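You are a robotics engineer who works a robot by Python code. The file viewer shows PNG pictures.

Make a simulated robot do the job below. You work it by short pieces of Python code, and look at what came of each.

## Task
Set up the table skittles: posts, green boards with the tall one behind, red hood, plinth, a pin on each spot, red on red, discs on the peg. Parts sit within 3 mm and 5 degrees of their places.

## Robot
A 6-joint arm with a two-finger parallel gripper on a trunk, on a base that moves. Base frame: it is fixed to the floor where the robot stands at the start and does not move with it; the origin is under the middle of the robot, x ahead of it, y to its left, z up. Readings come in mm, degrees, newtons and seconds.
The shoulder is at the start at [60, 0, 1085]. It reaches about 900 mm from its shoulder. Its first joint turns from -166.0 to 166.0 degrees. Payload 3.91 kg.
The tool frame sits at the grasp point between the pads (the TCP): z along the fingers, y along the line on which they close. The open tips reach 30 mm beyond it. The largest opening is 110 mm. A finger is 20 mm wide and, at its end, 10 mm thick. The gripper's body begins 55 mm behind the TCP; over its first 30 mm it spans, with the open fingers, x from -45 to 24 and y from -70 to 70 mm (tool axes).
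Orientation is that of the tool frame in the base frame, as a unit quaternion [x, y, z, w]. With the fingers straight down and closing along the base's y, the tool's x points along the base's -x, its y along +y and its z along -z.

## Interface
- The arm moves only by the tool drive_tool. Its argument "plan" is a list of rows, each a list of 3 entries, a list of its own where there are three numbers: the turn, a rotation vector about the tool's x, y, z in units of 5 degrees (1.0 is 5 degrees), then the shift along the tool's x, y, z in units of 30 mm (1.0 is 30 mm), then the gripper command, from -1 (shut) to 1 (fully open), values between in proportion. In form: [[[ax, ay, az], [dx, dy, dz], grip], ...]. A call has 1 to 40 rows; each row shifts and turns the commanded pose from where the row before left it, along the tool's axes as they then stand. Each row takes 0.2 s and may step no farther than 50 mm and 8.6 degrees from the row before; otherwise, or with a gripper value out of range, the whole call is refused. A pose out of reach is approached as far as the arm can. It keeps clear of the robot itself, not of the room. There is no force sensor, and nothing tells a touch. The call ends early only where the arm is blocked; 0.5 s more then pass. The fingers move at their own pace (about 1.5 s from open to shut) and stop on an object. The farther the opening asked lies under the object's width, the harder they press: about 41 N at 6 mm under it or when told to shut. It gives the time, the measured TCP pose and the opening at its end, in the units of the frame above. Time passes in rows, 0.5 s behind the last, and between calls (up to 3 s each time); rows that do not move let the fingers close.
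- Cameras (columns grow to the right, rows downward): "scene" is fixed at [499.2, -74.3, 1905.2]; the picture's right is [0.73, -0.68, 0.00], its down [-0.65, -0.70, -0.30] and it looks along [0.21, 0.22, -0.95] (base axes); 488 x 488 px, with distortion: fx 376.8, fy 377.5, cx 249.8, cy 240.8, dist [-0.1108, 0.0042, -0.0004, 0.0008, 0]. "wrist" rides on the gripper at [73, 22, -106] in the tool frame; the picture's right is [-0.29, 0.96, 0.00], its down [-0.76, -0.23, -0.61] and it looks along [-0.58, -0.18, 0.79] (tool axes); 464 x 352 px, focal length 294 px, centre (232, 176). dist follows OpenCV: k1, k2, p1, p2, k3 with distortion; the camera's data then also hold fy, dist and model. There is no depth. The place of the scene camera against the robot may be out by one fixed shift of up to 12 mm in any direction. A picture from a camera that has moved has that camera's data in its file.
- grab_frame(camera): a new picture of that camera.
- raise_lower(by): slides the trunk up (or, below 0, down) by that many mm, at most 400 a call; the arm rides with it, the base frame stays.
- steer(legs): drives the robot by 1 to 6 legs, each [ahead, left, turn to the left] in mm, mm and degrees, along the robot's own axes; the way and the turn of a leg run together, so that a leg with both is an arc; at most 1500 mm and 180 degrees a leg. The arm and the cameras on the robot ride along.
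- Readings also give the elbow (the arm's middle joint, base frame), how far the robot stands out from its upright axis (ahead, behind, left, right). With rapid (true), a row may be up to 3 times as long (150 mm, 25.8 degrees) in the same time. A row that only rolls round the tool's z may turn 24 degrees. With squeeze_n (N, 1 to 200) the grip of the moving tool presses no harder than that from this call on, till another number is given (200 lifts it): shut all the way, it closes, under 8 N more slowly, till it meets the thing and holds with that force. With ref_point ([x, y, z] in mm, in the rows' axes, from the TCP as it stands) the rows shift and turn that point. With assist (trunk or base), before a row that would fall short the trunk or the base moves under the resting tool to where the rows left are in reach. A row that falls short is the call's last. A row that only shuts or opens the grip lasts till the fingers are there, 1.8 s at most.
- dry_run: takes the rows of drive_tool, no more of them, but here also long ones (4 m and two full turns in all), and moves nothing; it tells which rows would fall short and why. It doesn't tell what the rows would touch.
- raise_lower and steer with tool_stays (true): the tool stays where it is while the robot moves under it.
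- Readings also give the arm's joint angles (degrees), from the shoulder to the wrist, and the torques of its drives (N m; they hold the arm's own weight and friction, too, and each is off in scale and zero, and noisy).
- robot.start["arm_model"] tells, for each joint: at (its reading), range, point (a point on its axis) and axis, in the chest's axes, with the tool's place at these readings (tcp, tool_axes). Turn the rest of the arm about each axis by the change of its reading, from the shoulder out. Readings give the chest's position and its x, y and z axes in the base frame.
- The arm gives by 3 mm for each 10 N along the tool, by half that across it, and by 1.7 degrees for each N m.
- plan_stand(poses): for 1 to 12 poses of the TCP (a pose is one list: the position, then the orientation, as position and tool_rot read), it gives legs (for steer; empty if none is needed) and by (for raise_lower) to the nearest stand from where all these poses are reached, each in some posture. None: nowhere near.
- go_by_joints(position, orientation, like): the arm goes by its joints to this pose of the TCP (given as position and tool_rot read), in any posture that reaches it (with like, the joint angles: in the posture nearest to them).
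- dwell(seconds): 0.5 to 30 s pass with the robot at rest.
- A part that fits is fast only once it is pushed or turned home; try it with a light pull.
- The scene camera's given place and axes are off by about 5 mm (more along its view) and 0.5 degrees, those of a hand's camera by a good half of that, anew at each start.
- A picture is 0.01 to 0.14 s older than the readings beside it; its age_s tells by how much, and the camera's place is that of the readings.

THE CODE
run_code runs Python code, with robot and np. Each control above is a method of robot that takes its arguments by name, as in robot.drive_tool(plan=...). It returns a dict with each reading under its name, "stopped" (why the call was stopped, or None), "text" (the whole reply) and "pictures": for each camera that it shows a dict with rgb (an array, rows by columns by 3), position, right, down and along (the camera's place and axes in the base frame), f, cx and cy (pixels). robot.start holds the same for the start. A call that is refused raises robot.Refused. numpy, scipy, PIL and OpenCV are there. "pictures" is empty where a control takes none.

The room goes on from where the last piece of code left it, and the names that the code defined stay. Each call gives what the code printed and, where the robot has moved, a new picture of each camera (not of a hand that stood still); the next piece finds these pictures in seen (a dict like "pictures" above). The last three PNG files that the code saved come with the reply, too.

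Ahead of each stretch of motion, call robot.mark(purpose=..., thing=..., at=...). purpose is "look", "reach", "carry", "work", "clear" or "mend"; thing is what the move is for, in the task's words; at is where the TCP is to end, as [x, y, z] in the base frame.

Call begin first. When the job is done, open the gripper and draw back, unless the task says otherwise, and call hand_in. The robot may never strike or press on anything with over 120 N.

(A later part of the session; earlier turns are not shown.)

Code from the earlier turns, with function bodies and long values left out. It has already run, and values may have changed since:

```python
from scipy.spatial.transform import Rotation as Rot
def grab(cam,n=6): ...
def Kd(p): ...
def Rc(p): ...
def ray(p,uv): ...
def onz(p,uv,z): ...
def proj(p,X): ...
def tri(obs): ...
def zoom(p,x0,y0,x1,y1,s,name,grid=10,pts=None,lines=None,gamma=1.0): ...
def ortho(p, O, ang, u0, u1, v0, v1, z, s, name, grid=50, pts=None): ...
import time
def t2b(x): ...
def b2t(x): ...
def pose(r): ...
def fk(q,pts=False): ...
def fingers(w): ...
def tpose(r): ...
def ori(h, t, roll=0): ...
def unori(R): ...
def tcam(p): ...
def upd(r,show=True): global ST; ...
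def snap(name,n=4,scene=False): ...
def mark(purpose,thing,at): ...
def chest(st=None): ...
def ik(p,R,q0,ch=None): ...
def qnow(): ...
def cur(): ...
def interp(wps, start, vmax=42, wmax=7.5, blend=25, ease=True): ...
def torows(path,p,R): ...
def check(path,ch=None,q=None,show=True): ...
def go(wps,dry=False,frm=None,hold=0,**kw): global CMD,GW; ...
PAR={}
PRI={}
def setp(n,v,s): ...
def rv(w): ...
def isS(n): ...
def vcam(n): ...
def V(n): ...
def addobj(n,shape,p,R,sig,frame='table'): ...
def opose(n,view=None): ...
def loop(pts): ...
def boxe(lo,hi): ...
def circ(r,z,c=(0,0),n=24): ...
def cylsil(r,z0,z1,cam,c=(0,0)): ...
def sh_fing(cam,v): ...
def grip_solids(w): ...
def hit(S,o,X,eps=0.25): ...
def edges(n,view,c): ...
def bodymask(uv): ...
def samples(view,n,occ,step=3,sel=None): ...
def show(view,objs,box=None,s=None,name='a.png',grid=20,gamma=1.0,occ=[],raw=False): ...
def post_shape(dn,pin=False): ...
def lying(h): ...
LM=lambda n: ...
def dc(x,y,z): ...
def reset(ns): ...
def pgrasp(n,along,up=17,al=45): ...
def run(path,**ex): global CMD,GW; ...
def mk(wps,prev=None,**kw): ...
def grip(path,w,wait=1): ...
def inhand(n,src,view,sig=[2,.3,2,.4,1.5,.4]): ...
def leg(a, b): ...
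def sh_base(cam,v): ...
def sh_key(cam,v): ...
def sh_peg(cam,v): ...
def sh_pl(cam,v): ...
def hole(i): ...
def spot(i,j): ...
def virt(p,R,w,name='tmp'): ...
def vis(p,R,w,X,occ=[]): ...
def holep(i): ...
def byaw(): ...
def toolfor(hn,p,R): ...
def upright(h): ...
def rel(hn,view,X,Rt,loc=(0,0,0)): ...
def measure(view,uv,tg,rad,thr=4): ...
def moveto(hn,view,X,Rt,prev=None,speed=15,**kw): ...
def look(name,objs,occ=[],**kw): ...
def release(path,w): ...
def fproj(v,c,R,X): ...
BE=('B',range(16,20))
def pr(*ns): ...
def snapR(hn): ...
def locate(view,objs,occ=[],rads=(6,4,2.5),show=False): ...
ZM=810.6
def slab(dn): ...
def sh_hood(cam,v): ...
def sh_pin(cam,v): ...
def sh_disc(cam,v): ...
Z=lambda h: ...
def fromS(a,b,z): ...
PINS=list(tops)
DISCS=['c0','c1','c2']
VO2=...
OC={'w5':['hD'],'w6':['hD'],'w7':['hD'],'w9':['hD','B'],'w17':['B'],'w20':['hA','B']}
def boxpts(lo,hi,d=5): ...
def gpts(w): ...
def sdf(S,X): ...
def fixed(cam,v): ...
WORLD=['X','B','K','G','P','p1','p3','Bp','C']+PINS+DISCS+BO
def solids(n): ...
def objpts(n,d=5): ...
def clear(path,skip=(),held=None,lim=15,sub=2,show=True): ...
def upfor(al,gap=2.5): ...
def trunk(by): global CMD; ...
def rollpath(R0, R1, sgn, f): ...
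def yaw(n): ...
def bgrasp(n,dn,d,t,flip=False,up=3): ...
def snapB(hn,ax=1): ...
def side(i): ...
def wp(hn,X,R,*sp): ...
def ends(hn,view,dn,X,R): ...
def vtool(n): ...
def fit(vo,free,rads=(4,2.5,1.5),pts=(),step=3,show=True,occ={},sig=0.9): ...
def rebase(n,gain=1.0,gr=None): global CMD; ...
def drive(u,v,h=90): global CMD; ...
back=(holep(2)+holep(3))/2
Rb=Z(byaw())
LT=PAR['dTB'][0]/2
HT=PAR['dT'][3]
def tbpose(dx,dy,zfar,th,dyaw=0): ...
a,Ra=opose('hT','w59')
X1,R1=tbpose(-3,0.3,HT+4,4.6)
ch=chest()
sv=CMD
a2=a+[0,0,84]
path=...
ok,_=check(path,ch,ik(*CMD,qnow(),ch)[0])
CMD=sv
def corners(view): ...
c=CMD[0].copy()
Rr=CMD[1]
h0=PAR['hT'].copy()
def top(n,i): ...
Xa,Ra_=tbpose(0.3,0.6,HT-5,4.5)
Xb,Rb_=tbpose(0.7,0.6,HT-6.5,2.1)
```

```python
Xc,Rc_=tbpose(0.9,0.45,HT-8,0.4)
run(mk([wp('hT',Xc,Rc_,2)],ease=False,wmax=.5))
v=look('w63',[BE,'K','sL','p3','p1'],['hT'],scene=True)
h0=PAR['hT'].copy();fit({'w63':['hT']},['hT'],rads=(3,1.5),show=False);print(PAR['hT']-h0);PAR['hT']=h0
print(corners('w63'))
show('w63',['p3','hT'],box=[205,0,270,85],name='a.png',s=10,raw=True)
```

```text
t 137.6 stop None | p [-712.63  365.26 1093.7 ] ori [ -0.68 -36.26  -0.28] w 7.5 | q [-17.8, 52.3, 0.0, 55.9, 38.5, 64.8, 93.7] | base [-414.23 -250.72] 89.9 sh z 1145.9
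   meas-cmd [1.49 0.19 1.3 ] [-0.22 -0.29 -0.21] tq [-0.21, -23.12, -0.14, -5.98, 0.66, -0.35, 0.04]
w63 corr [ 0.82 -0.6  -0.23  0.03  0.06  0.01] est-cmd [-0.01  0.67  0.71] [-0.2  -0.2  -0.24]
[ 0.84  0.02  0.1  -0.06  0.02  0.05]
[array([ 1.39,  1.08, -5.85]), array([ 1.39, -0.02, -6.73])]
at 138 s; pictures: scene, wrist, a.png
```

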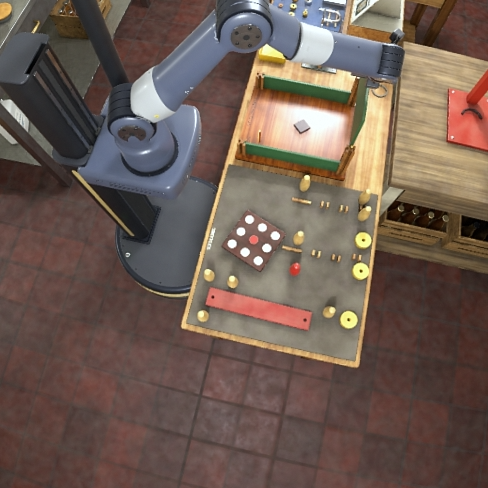

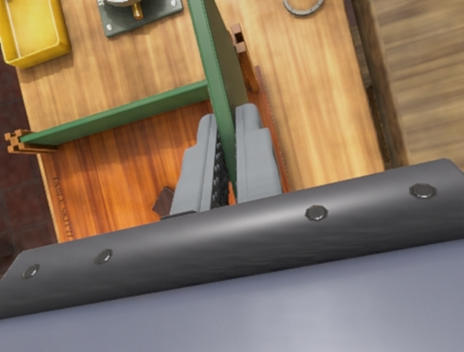

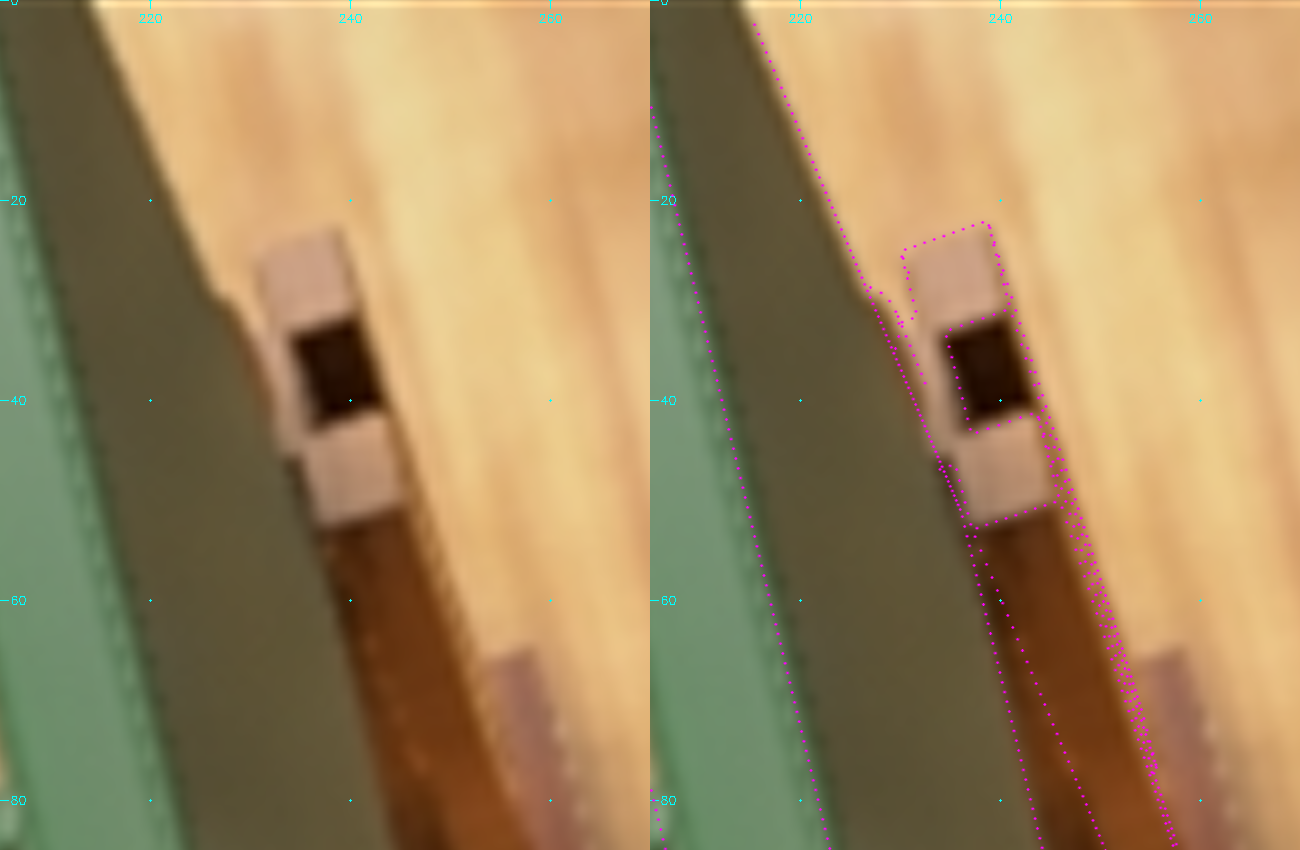

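```python
rebase('w63',0.7,0.7)
Xd,Rd=tbpose(0,0.45,HT-20,0);Xe,Re=tbpose(-.1,0.4,HT-75,0)
run(mk([wp('hT',Xd,Rd,7),wp('hT',Xe,Re,14)],ease=False))
v=look('w64',[BE,'K','sL','p3','p1'],['hT'],scene=True)
h0=PAR['hT'].copy();fit({'w64':['hT']},['hT'],rads=(3,1.5),show=False);print(PAR['hT']-h0);PAR['hT']=h0
print(corners('w64'),[np.degrees(Rot.from_matrix(opose('hT','w64')[1]@Rb.T).as_rotvec())])
show('Sw64',['hT','p2','p3'],box=[330,55,410,175],name='b.png',raw=True,s=8)
```

```text
rebase 0.7 [-0.01  0.67  0.71] [-0.2  -0.2  -0.24]
t 139.2 stop None | p [-715.25  364.28 1023.3 ] ori [ -0.48 -36.08  -0.02] w 7.5 | q [-18.0, 57.6, 0.0, 58.8, 41.3, 58.2, 87.6] | base [-414.23 -250.72] 89.9 sh z 1145.9
   meas-cmd [ 0.84 -0.75 -1.01] [-0.01 -0.07 -0.16] tq [0.2, -23.53, -0.2, -6.03, 0.87, 0.14, 0.05]
w64 corr [-0.75 -0.28 -0.05  0.1   0.06 -0.03] est-cmd [-0.01 -0.62 -1.6 ] [ 0.07  0.1  -0.1 ]
[ 0.29 -0.1  -0.07  0.01 -0.03  0.04]
[array([ -0.36,   0.1 , -76.41]), array([ -0.36,  -0.33, -76.89])] [array([ 0.07,  0.1 , -0.1 ])]
at 139 s; pictures: scene, wrist, b.png
```

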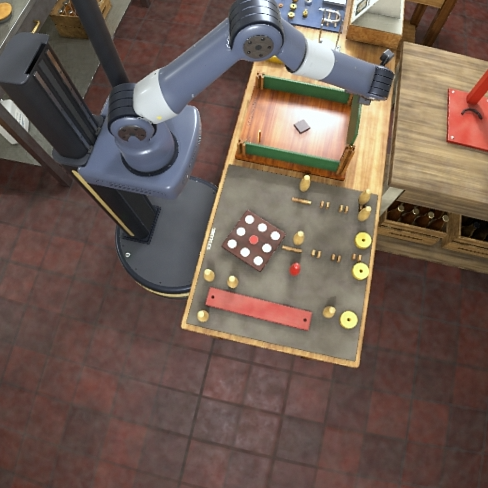

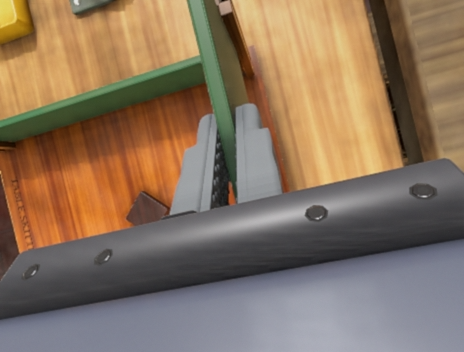

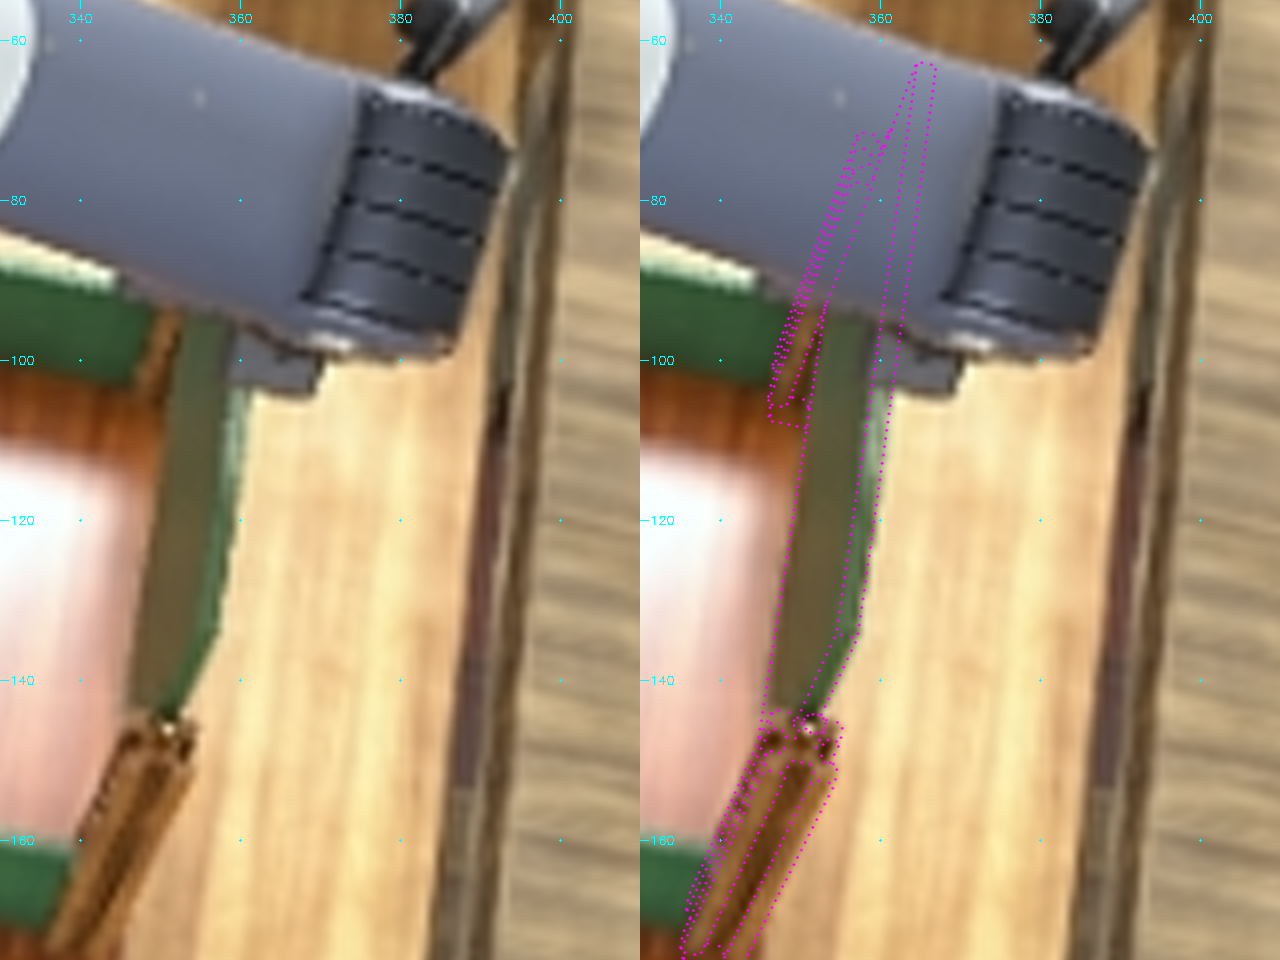

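```python
c=CMD[0].copy();Rr=CMD[1]
run(mk([(c+[.2,.4,-55],Rr,0,14),(c+[.2,.4,-63],Rr,0,4)],ease=False))
v=look('w65',[BE,'K','sL','p3'],['hT'],scene=True)
h0=PAR['hT'].copy();fit({'w65':['hT']},['hT'],rads=(3,1.5),show=False);print(PAR['hT']-h0)
e=corners('w65');print(e,HT)
assert abs(e[0][2]+HT)<2 and abs(e[1][2]+HT)<2
addobj('sB',slab('dTB'),back,Rb,[.7,1,.5,.5,.2,.2]);WORLD.append('sB')
p0=CMD[0]
mark('clear','tall green board',p0+[0,-15,95])
path=mk([(p0+[0,0,45],Rr,34),(p0+[-25,-12,85],Rr,44)],[(p0,Rr,30)]);check(path);clear(path)
run(path)
v=look('w66',[BE,'K','sL','p3'],['sB'],scene=True)
def hgrasp(t=0,gap=1.3,dx=0):
    p,R=opose('hood');a=np.radians(abs(t));return p+R@[dx,0,30*np.cos(a)+10*np.sin(a)+gap],ori(yaw('hood'),t)
g,Rg=hgrasp();print(g,yaw('hood'))
mark('reach','red hood',g)
path=mk([([-560,335,1040],ori(15,-30),56)]);check(path);clear(path);run(path)
v=look('w67',[BE,'K','sR','p2'],['sB'],scene=True)
VO3={'w66':[BE,'K','sL','p3','sB'],'w67':[BE,'K','sR','p2','sB'],'w65':[BE,'K','sL'],'Sw67':['p3','sB']}
fit(VO3,['v_w65','v_w66','v_w67','p2','p3','sB','sR','sL'],rads=(3,2,1.5),occ={'w65':['hT','p3']})
print(top('p3',3),top('p2',2))
show('w66',['p3','sB','sL','B'],box=[150,0,350,160],name='a.png',s=6);show('w67',['p2','sB','sR','B'],box=[170,40,370,200],name='b.png',s=6)
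```

```text
t 140.7 stop None | p [-714.71  365.24  961.9 ] ori [ -0.52 -36.11  -0.15] w 7.5 | q [-17.9, 63.7, 0.0, 58.8, 44.1, 53.8, 82.6] | base [-414.23 -250.72] 89.9 sh z 1145.9
   meas-cmd [ 1.19 -0.19  0.59] [-0.11 -0.03 -0.13] tq [0.32, -23.89, -0.03, -5.55, 0.71, -0.12, -0.08]
w65 corr [ 0.    0.74 -0.8   0.05  0.02  0.08] est-cmd [0.15 0.33 0.08] [-0.06  0.06 -0.05]
[-0.22 -0.25  0.03  0.08 -0.04  0.04]
[array([   0.26,    0.8 , -138.07]), array([   0.26,    0.62, -138.14])] 138.4900853199443
rows 5 ik err 0.01 margin [143.  54.  56. 120.  56.  80.] max step [1. 3. 0. 1. 2. 3.] end [-21.  56.  58.  40.  59.  92.]
clear: [(('fing', 'sB'), (10.5, 0))]
t 143.0 stop None | p [-740.51  352.67 1046.5 ] ori [ -0.34 -36.09   0.41] w 44.4 | q [-20.7, 55.2, 0.0, 59.1, 40.3, 58.0, 91.4] | base [-414.23 -250.72] 89.9 sh z 1145.9
   meas-cmd [ 0.38 -0.76  0.19] [ 0.33 -0.06 -0.28] tq [-0.15, -21.69, -0.15, -5.97, 0.66, -0.22, -0.05]
w66 corr [ 0.24 -0.85 -1.13  0.12 -0.   -0.06] est-cmd [ 0.12 -0.43 -1.31] [ 0.44  0.06 -0.13]
[-74.84 201.74 841.9 ] 88.57724317554154
rows 6 ik err 0.00 margin [145.  63.  57. 124.  43.  83.] max step [3. 1. 2. 2. 3. 5.] end [-5. 52. 65. 31. 72. 68.]
clear: []
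t 144.9 stop None | p [-559.28  334.31 1040.7 ] ori [ 14.84 -30.28  -0.1 ] w 56.1 | q [-4.6, 51.1, 0.0, 65.9, 31.4, 71.7, 67.3] | base [-414.23 -250.72] 89.9 sh z 1145.9
   meas-cmd [ 0.72 -0.69  0.7 ] [-0.15  0.25 -0.11] tq [-0.34, -20.49, 0.0, -5.15, 0.4, 0.0, 0.04]
w67 corr [ 1.54 -0.37 -1.59  0.28 -0.12  0.03] est-cmd [ 1.1  -0.28 -1.74] [ 0.23  0.11 -0.1 ]
res {'w66': (523, 0.21), 'w67': (594, 0.39), 'w65': (256, 0.12), 'Sw67': (180, 0.42)}
  v_w65 [ 0.07  0.4  -1.05  0.08  0.04  0.05] +- [0.27 0.24 0.35 0.07 0.07 0.06] 
  v_w66 [ 0.42 -0.8  -0.66  0.   -0.01 -0.02] +- [0.33 0.25 0.44 0.06 0.07 0.06] 
  v_w67 [ 1.48 -0.64 -1.49  0.32 -0.13  0.02] +- [0.3  0.25 0.34 0.05 0.07 0.05] 
  p2 [-0.18  0.3  -0.01 -0.09 -0.17  1.03] +- [0.51 0.53 0.3  0.23 0.22 0.75] -> p [-553.15  364.19  821.83]
  p3 [-0.19  0.15  0.04 -0.19 -0.11  0.43] +- [0.55 0.34 0.29 0.14 0.23 0.56] -> p [-823.78  365.18  821.96]
  sB [ 0.37  0.8  -0.12  0.06  0.04 -0.04] +- [0.58 0.21 0.48 0.08 0.19 0.08] -> p [-687.92  365.26  821.76]
  sR [ 0.22  0.29  0.08 -0.06  0.    0.01] +- [0.19 0.83 0.5  0.47 0.14 0.07] -> p [-553.42  204.54  821.9 ]
  sL [ 0.25  0.45 -0.07  0.15 -0.18  0.09] +- [0.32 0.92 0.46 0.28 0.12 0.12] -> p [-824.02  205.84  821.84]
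[-0.46  0.61  0.03] [-0.59  0.52 -0.01]
at 145 s; pictures: scene, wrist, a.png, b.png
```

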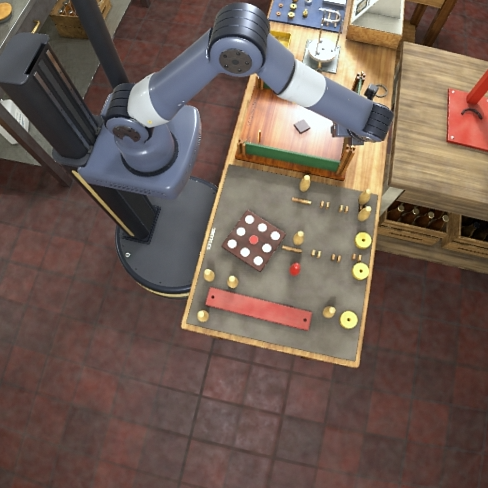

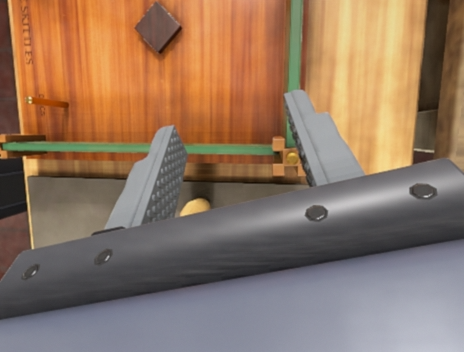

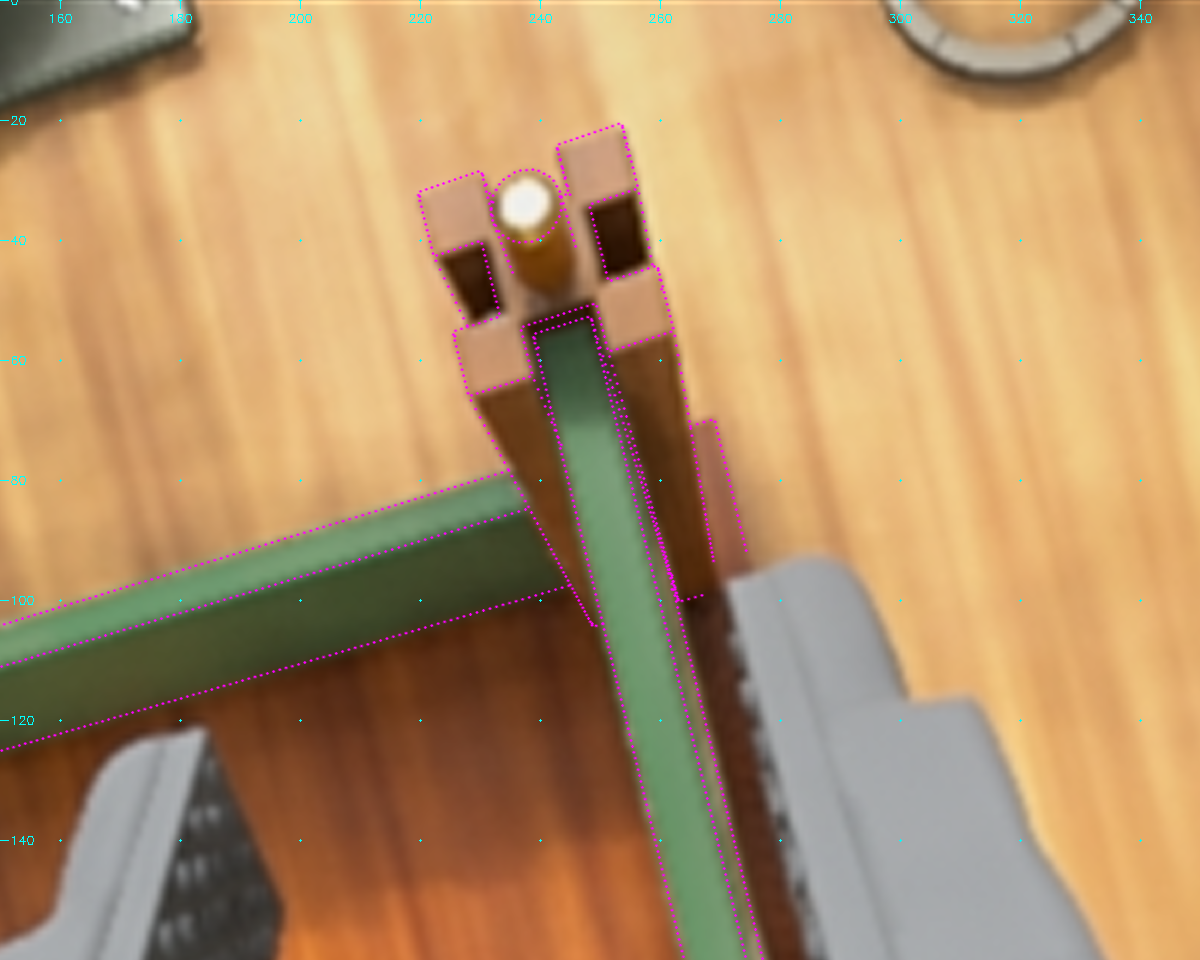

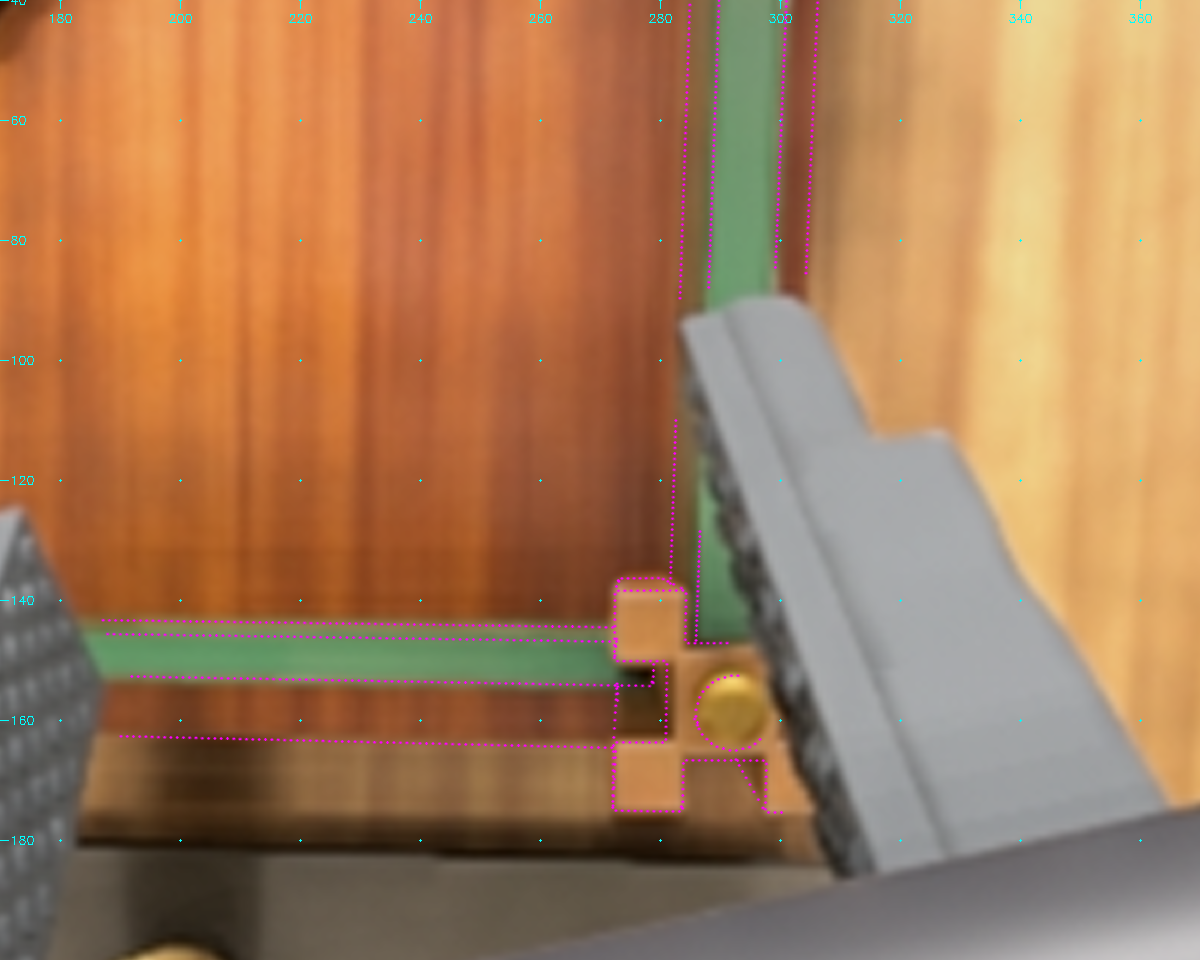

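```python
show('w67',['p2','sB','sR','B','K','G','p0'],box=[0,0,464,200],name='a.png',s=3)
VG={'w7':['B','P','G'],'w8':['B','G'],'w9':['B','K'],'w17':[BE,'K','G'],'w18':['P','B','F'],'w20':['B'],'w21':['B'],'w25':[BE],'w28':['B','K','G'],'w33':['B'],'w37':[BE],'w39':[BE,'G'],'w49':[BE,'G'],'w56':[BE,'G','P'],'w57':[BE,'G','P'],
'w60':[BE,'K','sL'],'w63':[BE,'K','sL'],'w65':[BE,'K','sL'],'w66':[BE,'K','sL','p3','sB','F'],'w67':[BE,'K','sR','p2','sB','G','p0','F'],'S0':['B','K','G','P'],'w26':['P'],'w47':[BE,'sR']}
OCG={'w7':['hD'],'w8':['hD'],'w9':['hD'],'w17':['p1'],'w20':['hA'],'w21':['hA'],'w25':['p3'],'w28':['hC'],'w33':['hB'],'w37':['p2'],'w39':['hS','p0'],'w49':['hS2','p1'],'w56':['p0','sR'],'w57':['p0','sR'],'w60':['hT','p3','p1'],'w63':['hT','p3','p1'],'w65':['hT','p3','p1'],'w47':['p2'],'w66':['p1']}
PRI['dT']=(PAR['dT'].copy(),np.array([.1,.1,.2,1,0,0,.3,.7]))
FG=['v_'+w for w in VG if w[0]=='w']+['B','dB','dK','dG','P','dP','he','sc','p2','p3','sB','sR','sL','dT','p0','dTB']
t0=time.time();fit(VG,FG,rads=(2.5,1.5),occ=OCG,show=False);print(time.time()-t0)
pr('B','dB','dK','dG','P','dP','he','sc','p2','p3','sB','dT','dTB','v_w66','v_w67')
back=(holep(2)+holep(3))/2;Rb=Z(byaw());HT=PAR['dT'][3];print(top('p3',3),top('p2',2))
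show('w67',['p2','sB','sR','B','K','G','p0'],box=[0,0,464,200],name='b.png',s=3);show('w67',['p2'],box=[265,130,315,180],name='c.png',s=13,raw=True)
```

```text
14.04500436782837
B [-1.74 -3.93 -5.99 -0.05 -0.02  0.35] [-689.74  205.07  822.01]
dB [135.14 160.21   6.78   9.77  20.03  19.96  20.  ] 
dK [ 0.45 12.78 19.88  9.49] 
dG [  85.26 -115.04    3.92   64.98] 
P [ 5.97 -0.87  3.58  0.    0.   -0.36] [-268.03  145.13  831.58]
dP [68.05 46.15 13.03 10.  ] 
he [-3.4  -0.92 -1.75 -0.02  0.07 -0.12] 
sc [ 2.92 -0.52 -9.23  0.1  -0.26  0.07] 
p2 [-0.42  0.41 -0.01 -0.14 -0.27  0.97] [-553.39  364.29  821.82]
p3 [-0.26  0.1   0.03 -0.17 -0.23  0.5 ] [-823.86  365.13  821.95]
sB [ 0.07  0.92 -0.01  0.13 -0.01 -0.04] [-688.22  365.38  821.87]
dT [ 12.79   4.72   6.44 138.62   9.14  14.97   4.1   14.97] 
dTB [253.05   7.01 140.97] 
v_w66 [ 0.44 -1.05  0.33 -0.13  0.   -0.04] 
v_w67 [ 1.02 -0.73 -0.97  0.24 -0.09 -0.01] 
[ 0.03 -0.12  0.13] [ 0.13 -0.29 -0.08]
at 145 s; pictures: a.png, b.png, c.png
```

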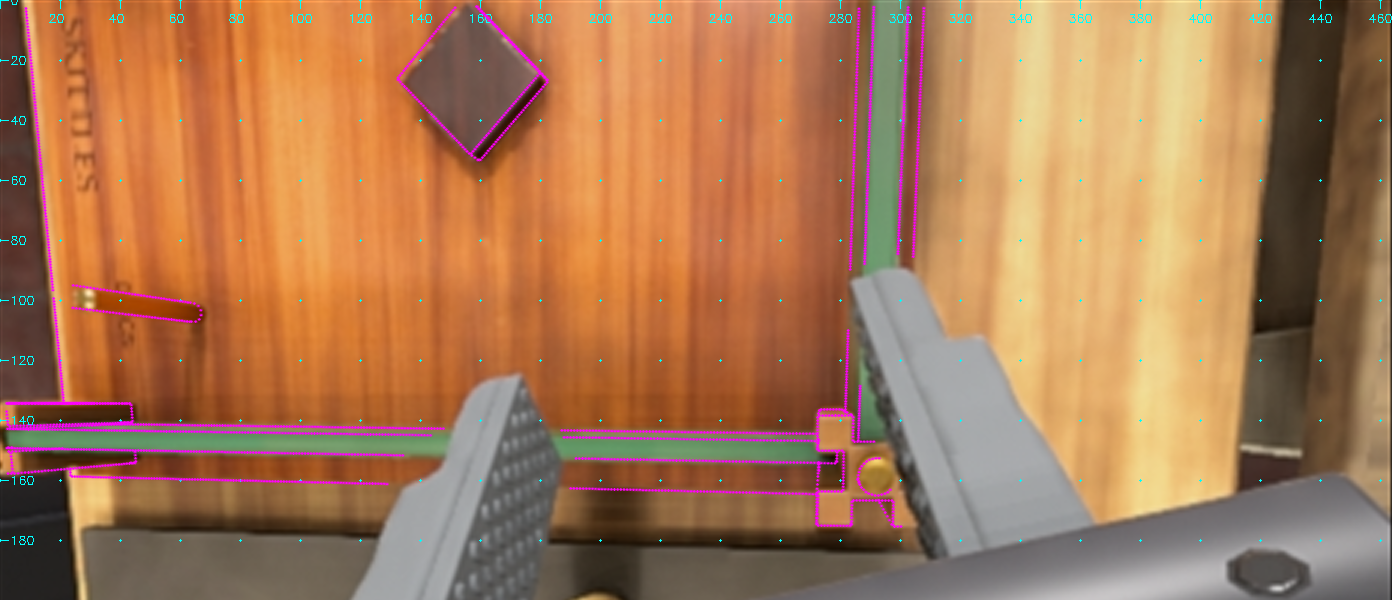

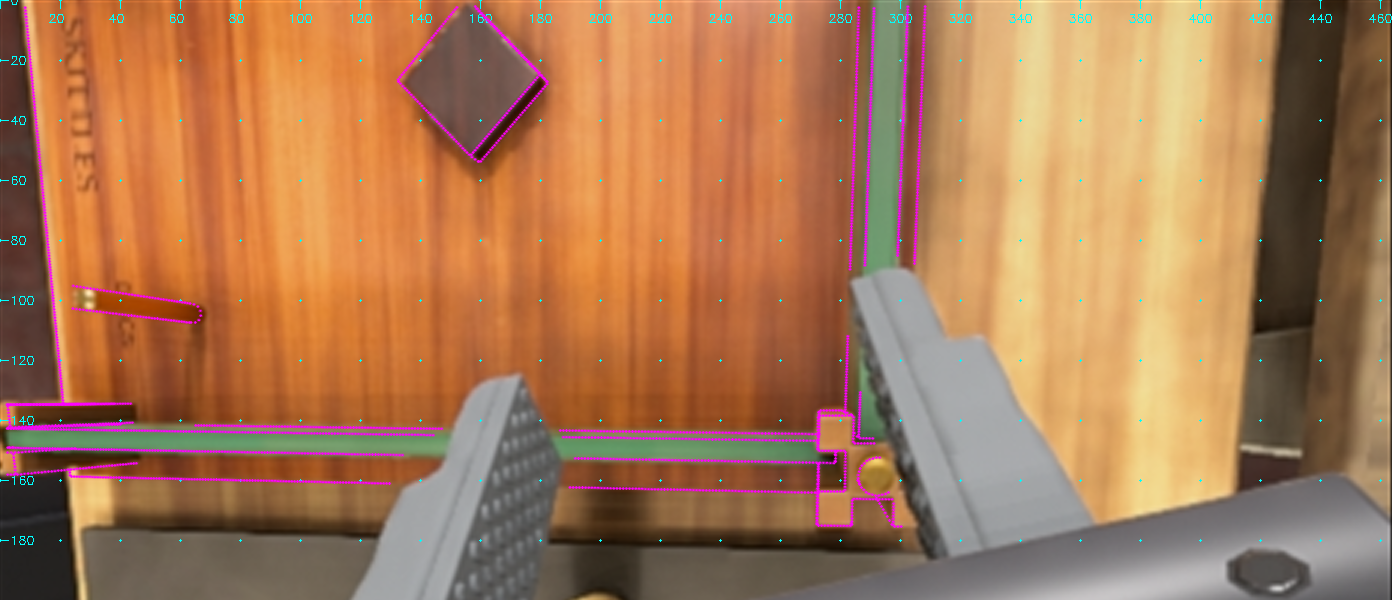

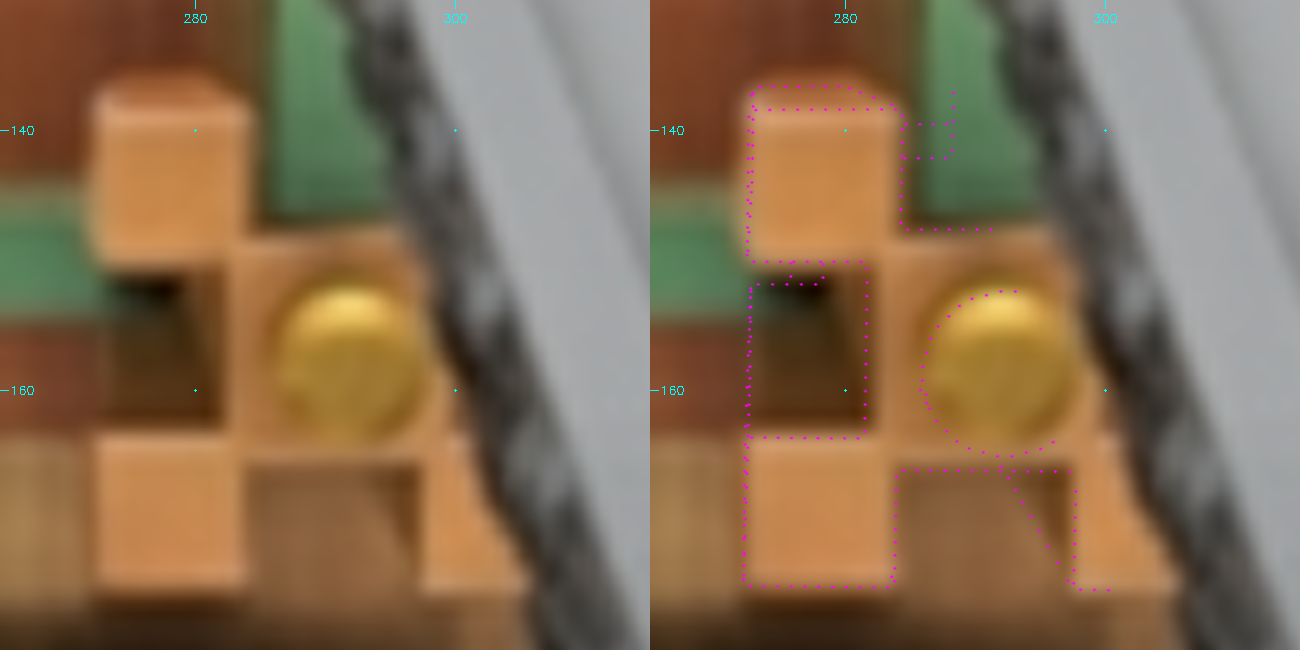

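```python
PAR['dTB'][:]=[256.8,7.1,137.4];PRI['dTB']=(PAR['dTB'].copy(),np.zeros(3));PAR['dT'][2]=6.2;PAR['dS'][2]=6.2
for n in('dT','dS','dSB','dB','dK'): PRI[n]=(PAR[n].copy(),np.zeros(len(PAR[n])))
fit({k:VG[k] for k in('w66','w67')},['v_w66','v_w67','p2','p3','sB','sR'],rads=(2,1.5),occ=OCG,show=False);pr('sB','v_w66','v_w67');print(top('p3',3),top('p2',2))
VO2.update({'w58':['hood','n3','n4','n5'],'w59':['hood','n3'],'w47':['n0','n6','n7'],'w48':['n0','n6','n7'],'w37':['n0','n6','n7']});OC.update({'w58':['tb'],'w59':['hT']})
PRI['dH'][0][3]=135.15
VH={k:[o for o in v_ if o in PINS+DISCS+['hood']] for k,v_ in VO2.items()};VH={k:v_ for k,v_ in VH.items() if v_}
OH={k:OC.get(k,[])+[o for o in VO2[k] if o in('tb','sb1','sb2')] for k in VH}
fit(VH,PINS+DISCS+['hood','dH','dN','dC']+['v_'+k for k in('w58','w59','w2','w3','w31','w32')],rads=(2,1.5),occ=OH,show=False);pr('hood','dH','dN','dC')
g,Rg=hgrasp();rebase('w67',.7,.4)
path=mk([([-330,260,1000],ori(55,-12),62),(g+[0,0,75],Rg,68),(g+[0,0,55],Rg,68,20)]);check(path);clear(mk([(g,Rg,66)],path),['hood'])
run(path)
v=look('w68',['hood','n2','nr','P','c2'],[],scene=True)
show('w68',['hood','n2','nr','P','c2','c1'],box=[0,0,464,260],name='a.png',s=3)
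```

```text
sB [ 0.35  0.97 -0.02  0.13  0.02  0.02] [-687.94  365.43  821.86]
v_w66 [ 0.41 -0.92  0.3  -0.14  0.   -0.03] 
v_w67 [ 1.03 -0.79 -0.95  0.25 -0.08 -0.01] 
[-0.01 -0.05  0.13] [ 0.11 -0.35 -0.08]
hood [0.89 1.54 0.   0.   0.   0.15] [-75.27 201.25 810.6 ]
dH [299.99  51.52   9.41 135.03   4.72] 
dN [11.47 12.9  15.24 15.11 14.02 12.26  7.57  9.63  7.97  5.38 78.36] 
dC [23.85  4.67 14.23] 
rebase 0.7 [ 0.59 -0.7  -1.1 ] [ 0.2   0.15 -0.15]
rows 15 ik err 0.01 margin [123.  59.  65. 135.  42. 109.] max step [4. 2. 2. 4. 3. 9.] end [ 41.  59.  75.  -0.  46. -40.]
clear: [(('fing', 'X'), (1.3, 16))]
t 148.9 stop None | p [-74.68 202.4  897.2 ] ori [88.94 -0.16  0.05] w 67.0 | q [41.0, 59.3, 0.0, 74.8, 0.0, 46.1, -39.9] | base [-414.23 -250.72] 89.9 sh z 1145.5
   meas-cmd [0.59 1.15 0.3 ] [-0.15  0.05  0.38] tq [-0.02, -21.27, 0.04, -3.62, -0.03, -0.16, 0.0]
w68 corr [ 0.41 -0.17  1.11  0.02  0.03  0.02] est-cmd [0.81 1.72 0.34] [-0.18  0.08  0.25]
at 149 s; pictures: scene, wrist, a.png
```

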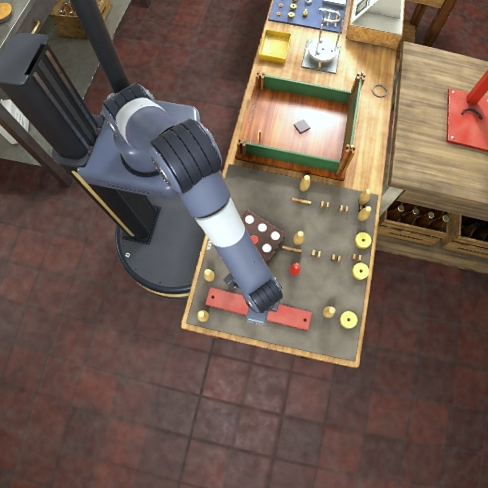

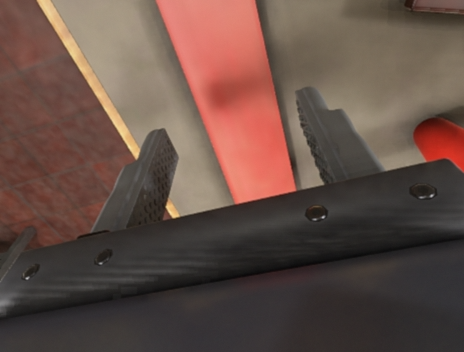

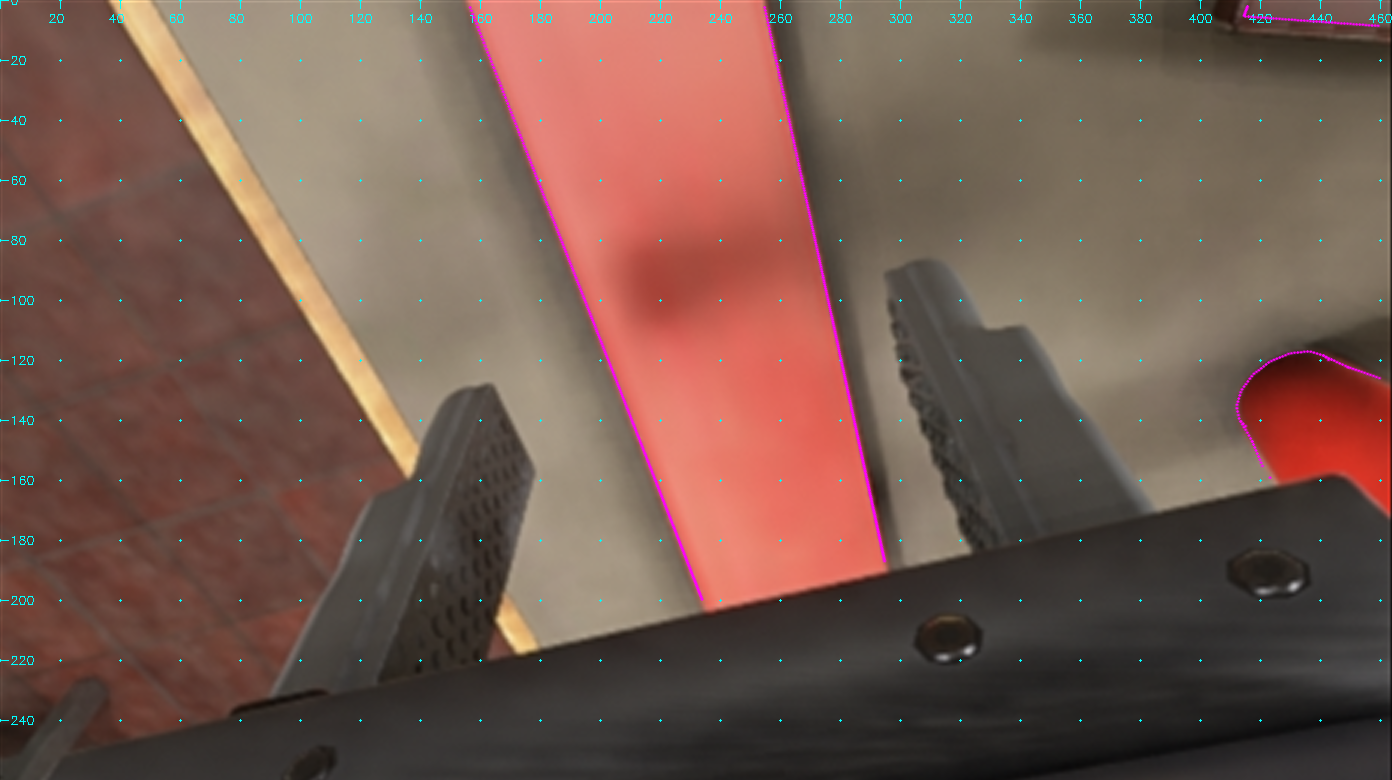

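```python
VH.update({'w58':['hood','n3','n4','n5','P'],'w59':['hood','n3','P'],'w68':['hood','nr','P'],'w26':['n0','n1','nr','P'],'w56':['P','n3','n4','hood',BE,'G'],'w57':['P',BE,'G'],'w7':['n3','n4','hood','P','B','G'],'w18':['P','B'],'w27':['P','n0','n1']})
OH.update({'w68':[],'w56':['tb','p0','sR'],'w57':['p0','sR','tb'],'w18':[],'w27':['hC']})
fit(VH,PINS+['hood','dH','P','dP']+['v_'+k for k in VH if k[0]=='w'],rads=(2,1.5),occ=OH,show=False)
fit({k:VH[k] for k in('w58','w59','w68','w26')},['hood','nr','v_w58','v_w59','v_w68','v_w26'],rads=(1.5,),occ=OH)
p,R=opose('hood');a,B=vtool('w68');print(R.T@(a-p),unori(B),yaw('hood'))
trunk(-(a[2]-(ZM+31.4)))
run([(CMD[0],CMD[1],0)])
v=look('w69',[],[],scene=True)
zoom(v,0,0,464,260,2.5,'a.png',grid=20)
```

```text
res {'w58': (274, 0.15), 'w59': (235, 0.1), 'w68': (225, 0.08), 'w26': (331, 0.14)}
  hood [0.64 1.86 0.   0.   0.   0.16] +- [0.13 0.24 0.   0.   0.   0.06] -> p [-75.51 201.58 810.6 ]
  nr [0.96 3.79 0.   0.   0.   0.  ] +- [0.3  0.19 0.   0.   0.   0.  ] -> p [-203.98  280.27  810.6 ]
  v_w58 [ 1.02 -0.04  0.03 -0.    0.03 -0.02] +- [0.25 0.26 0.32 0.07 0.07 0.05] 
  v_w59 [ 0.1  -0.87  0.48 -0.03  0.03 -0.01] +- [0.21 0.24 0.34 0.07 0.07 0.06] 
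  v_w68 [0.17 0.19 0.9  0.02 0.   0.03] +- [0.18 0.19 0.25 0.08 0.08 0.06] 
  v_w26 [ 1.55 -0.8   0.45  0.01  0.   -0.02] +- [0.11 0.07 0.13 0.06 0.06 0.03] 
[ 1.78 -0.77 86.43] [88.82 -0.18  0.05] 88.56896586515649
t 150.2 stop None | p [-76.03 202.37 842.2 ] ori [88.94 -0.16  0.05] w 67.0 | q [41.0, 59.2, 0.0, 74.9, 0.0, 46.1, -39.8] | base [-414.23 -250.72] 89.9 sh z 1090.0
   meas-cmd [-0.77  1.12  0.33] tq [0.1, -20.7, -0.08, -3.58, -0.1, -0.32, -0.06]
t 151.3 stop None | p [-76.15 202.2  842.5 ] ori [88.94 -0.21  0.15] w 50.7 | q [41.0, 59.2, 0.0, 74.9, 0.1, 46.1, -39.8] | base [-414.23 -250.72] 89.9 sh z 1090.1
   meas-cmd [-0.88  0.95  0.63] [-0.21  0.15  0.38] tq [-0.53, -19.46, 0.0, -4.27, -0.11, -0.32, 0.01]
w69 corr [-0.3  -0.23 -0.23  0.    0.    0.  ] est-cmd [-0.58  1.19  0.87] [-0.14  0.15  0.13]
at 151 s; pictures: scene, wrist, a.png
```

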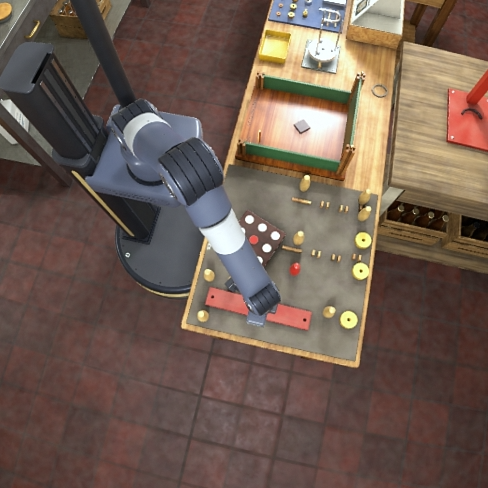

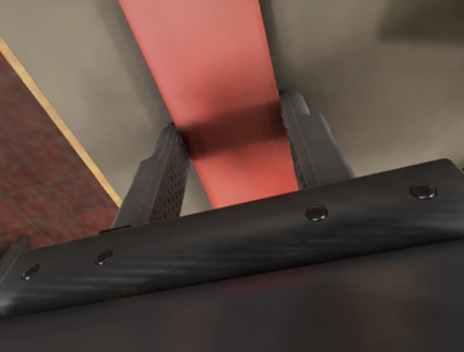

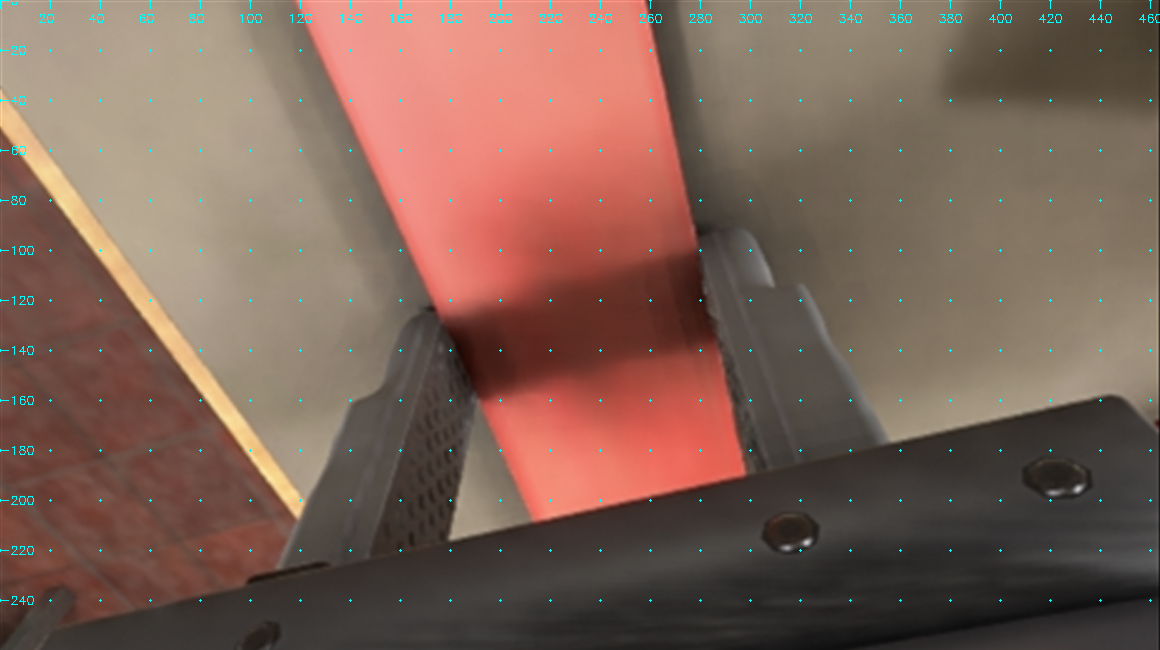

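```python
import inspect
show('w69',['hood'],box=[0,0,464,352],s=2,name='a.png')
show('Sw69',['hood','B','P','sB'],box=[0,0,488,488],s=2,name='b.png')
```

```text
at 151 s; pictures: a.png, b.png
```

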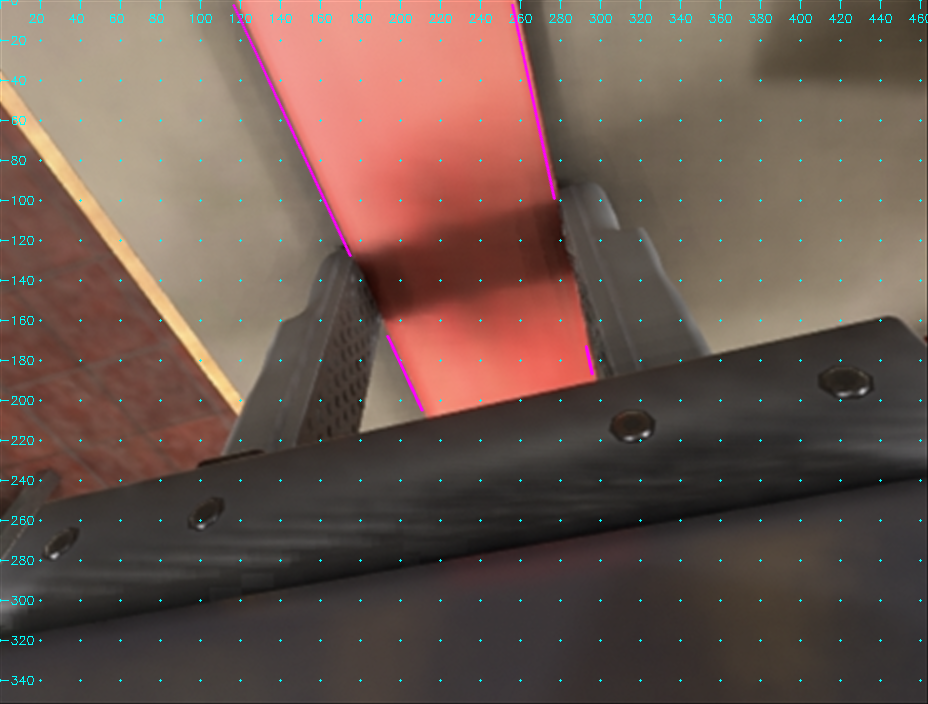

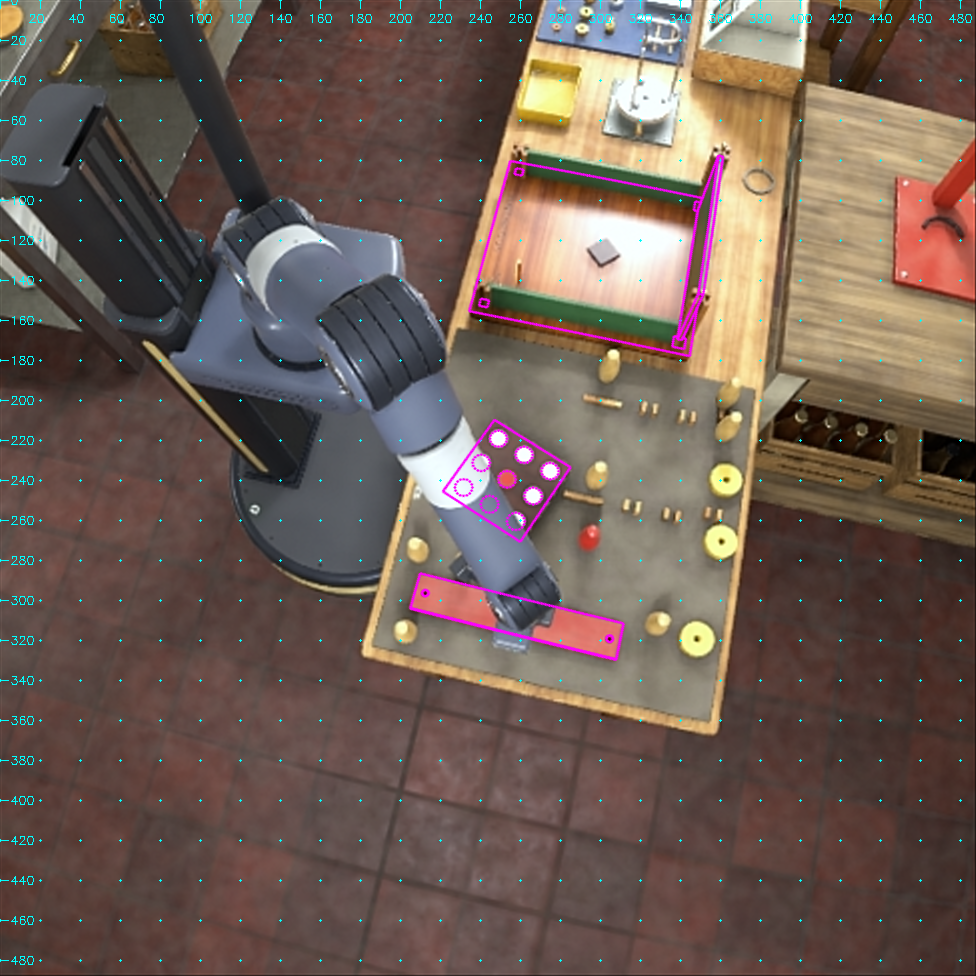

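```python
a,B=vtool('w68');a=a+[0,0,-55.03];p,R=opose('hood')
pl=B.T@(p-a);Rl=B.T@R;print(pl,np.degrees(Rot.from_matrix(Rl@np.diag([-1,1,-1.])).as_rotvec()))
pl[1]=0.2
addobj('hH',sh_hood,pl,Rl,[.3,.5,.4,.4,.2,.5],'tool')
fit({'w69':['hH']},['hH'],rads=(4,2.5,1.5))
print(opose('hH')[0],np.degrees(Rot.from_matrix(opose('hH')[1]@np.diag([-1,1,-1.])).as_rotvec()))
show('w69',['hH'],box=[100,0,340,220],s=4,name='a.png')
print(PAR['he'],PAR['sc'],PAR['v_w69'],PRI['v_w69'])
for n in ['hS','hS2','hT']:
    p,R=opose(n);print(n,p,np.degrees(Rot.from_matrix(R).as_rotvec()))
print(cur()[0],CMD[0],unori(CMD[1]))
```

```text
[ 1.68  0.75 31.41] [ 0.05 -0.18  0.25]
res {'w69': (115, 0.11)}
  hH [-0.    0.14  0.67 -0.23 -0.11  0.  ] +- [0.3  0.09 0.23 0.38 0.19 0.1 ] -> p [ 1.67  0.34 32.07]
[ 1.67  0.34 32.07] [-0.18 -0.29  0.25]
[-3.4  -0.92 -1.75 -0.02  0.07 -0.12] [ 2.92 -0.52 -9.23  0.1  -0.26  0.07] [-0.3  -0.23 -0.23  0.    0.    0.  ] (array([-0.3 , -0.23, -0.23,  0.  ,  0.  ,  0.  ]), array([0.55, 0.55, 0.55, 0.08, 0.08, 0.08]))
hS [-109.32    0.07   -4.71] [  0.01 144.13  -0.24]
hS2 [-108.34   -0.05   -4.84] [ -0.08 143.99  -0.25]
hT [-104.55   -0.25   95.89] [  0.06 143.81   0.13]
[-76.15 202.2  842.5 ] [-75.27 201.25 841.87] [88.56 -0.    0.  ]
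at 151 s; pictures: a.png
```

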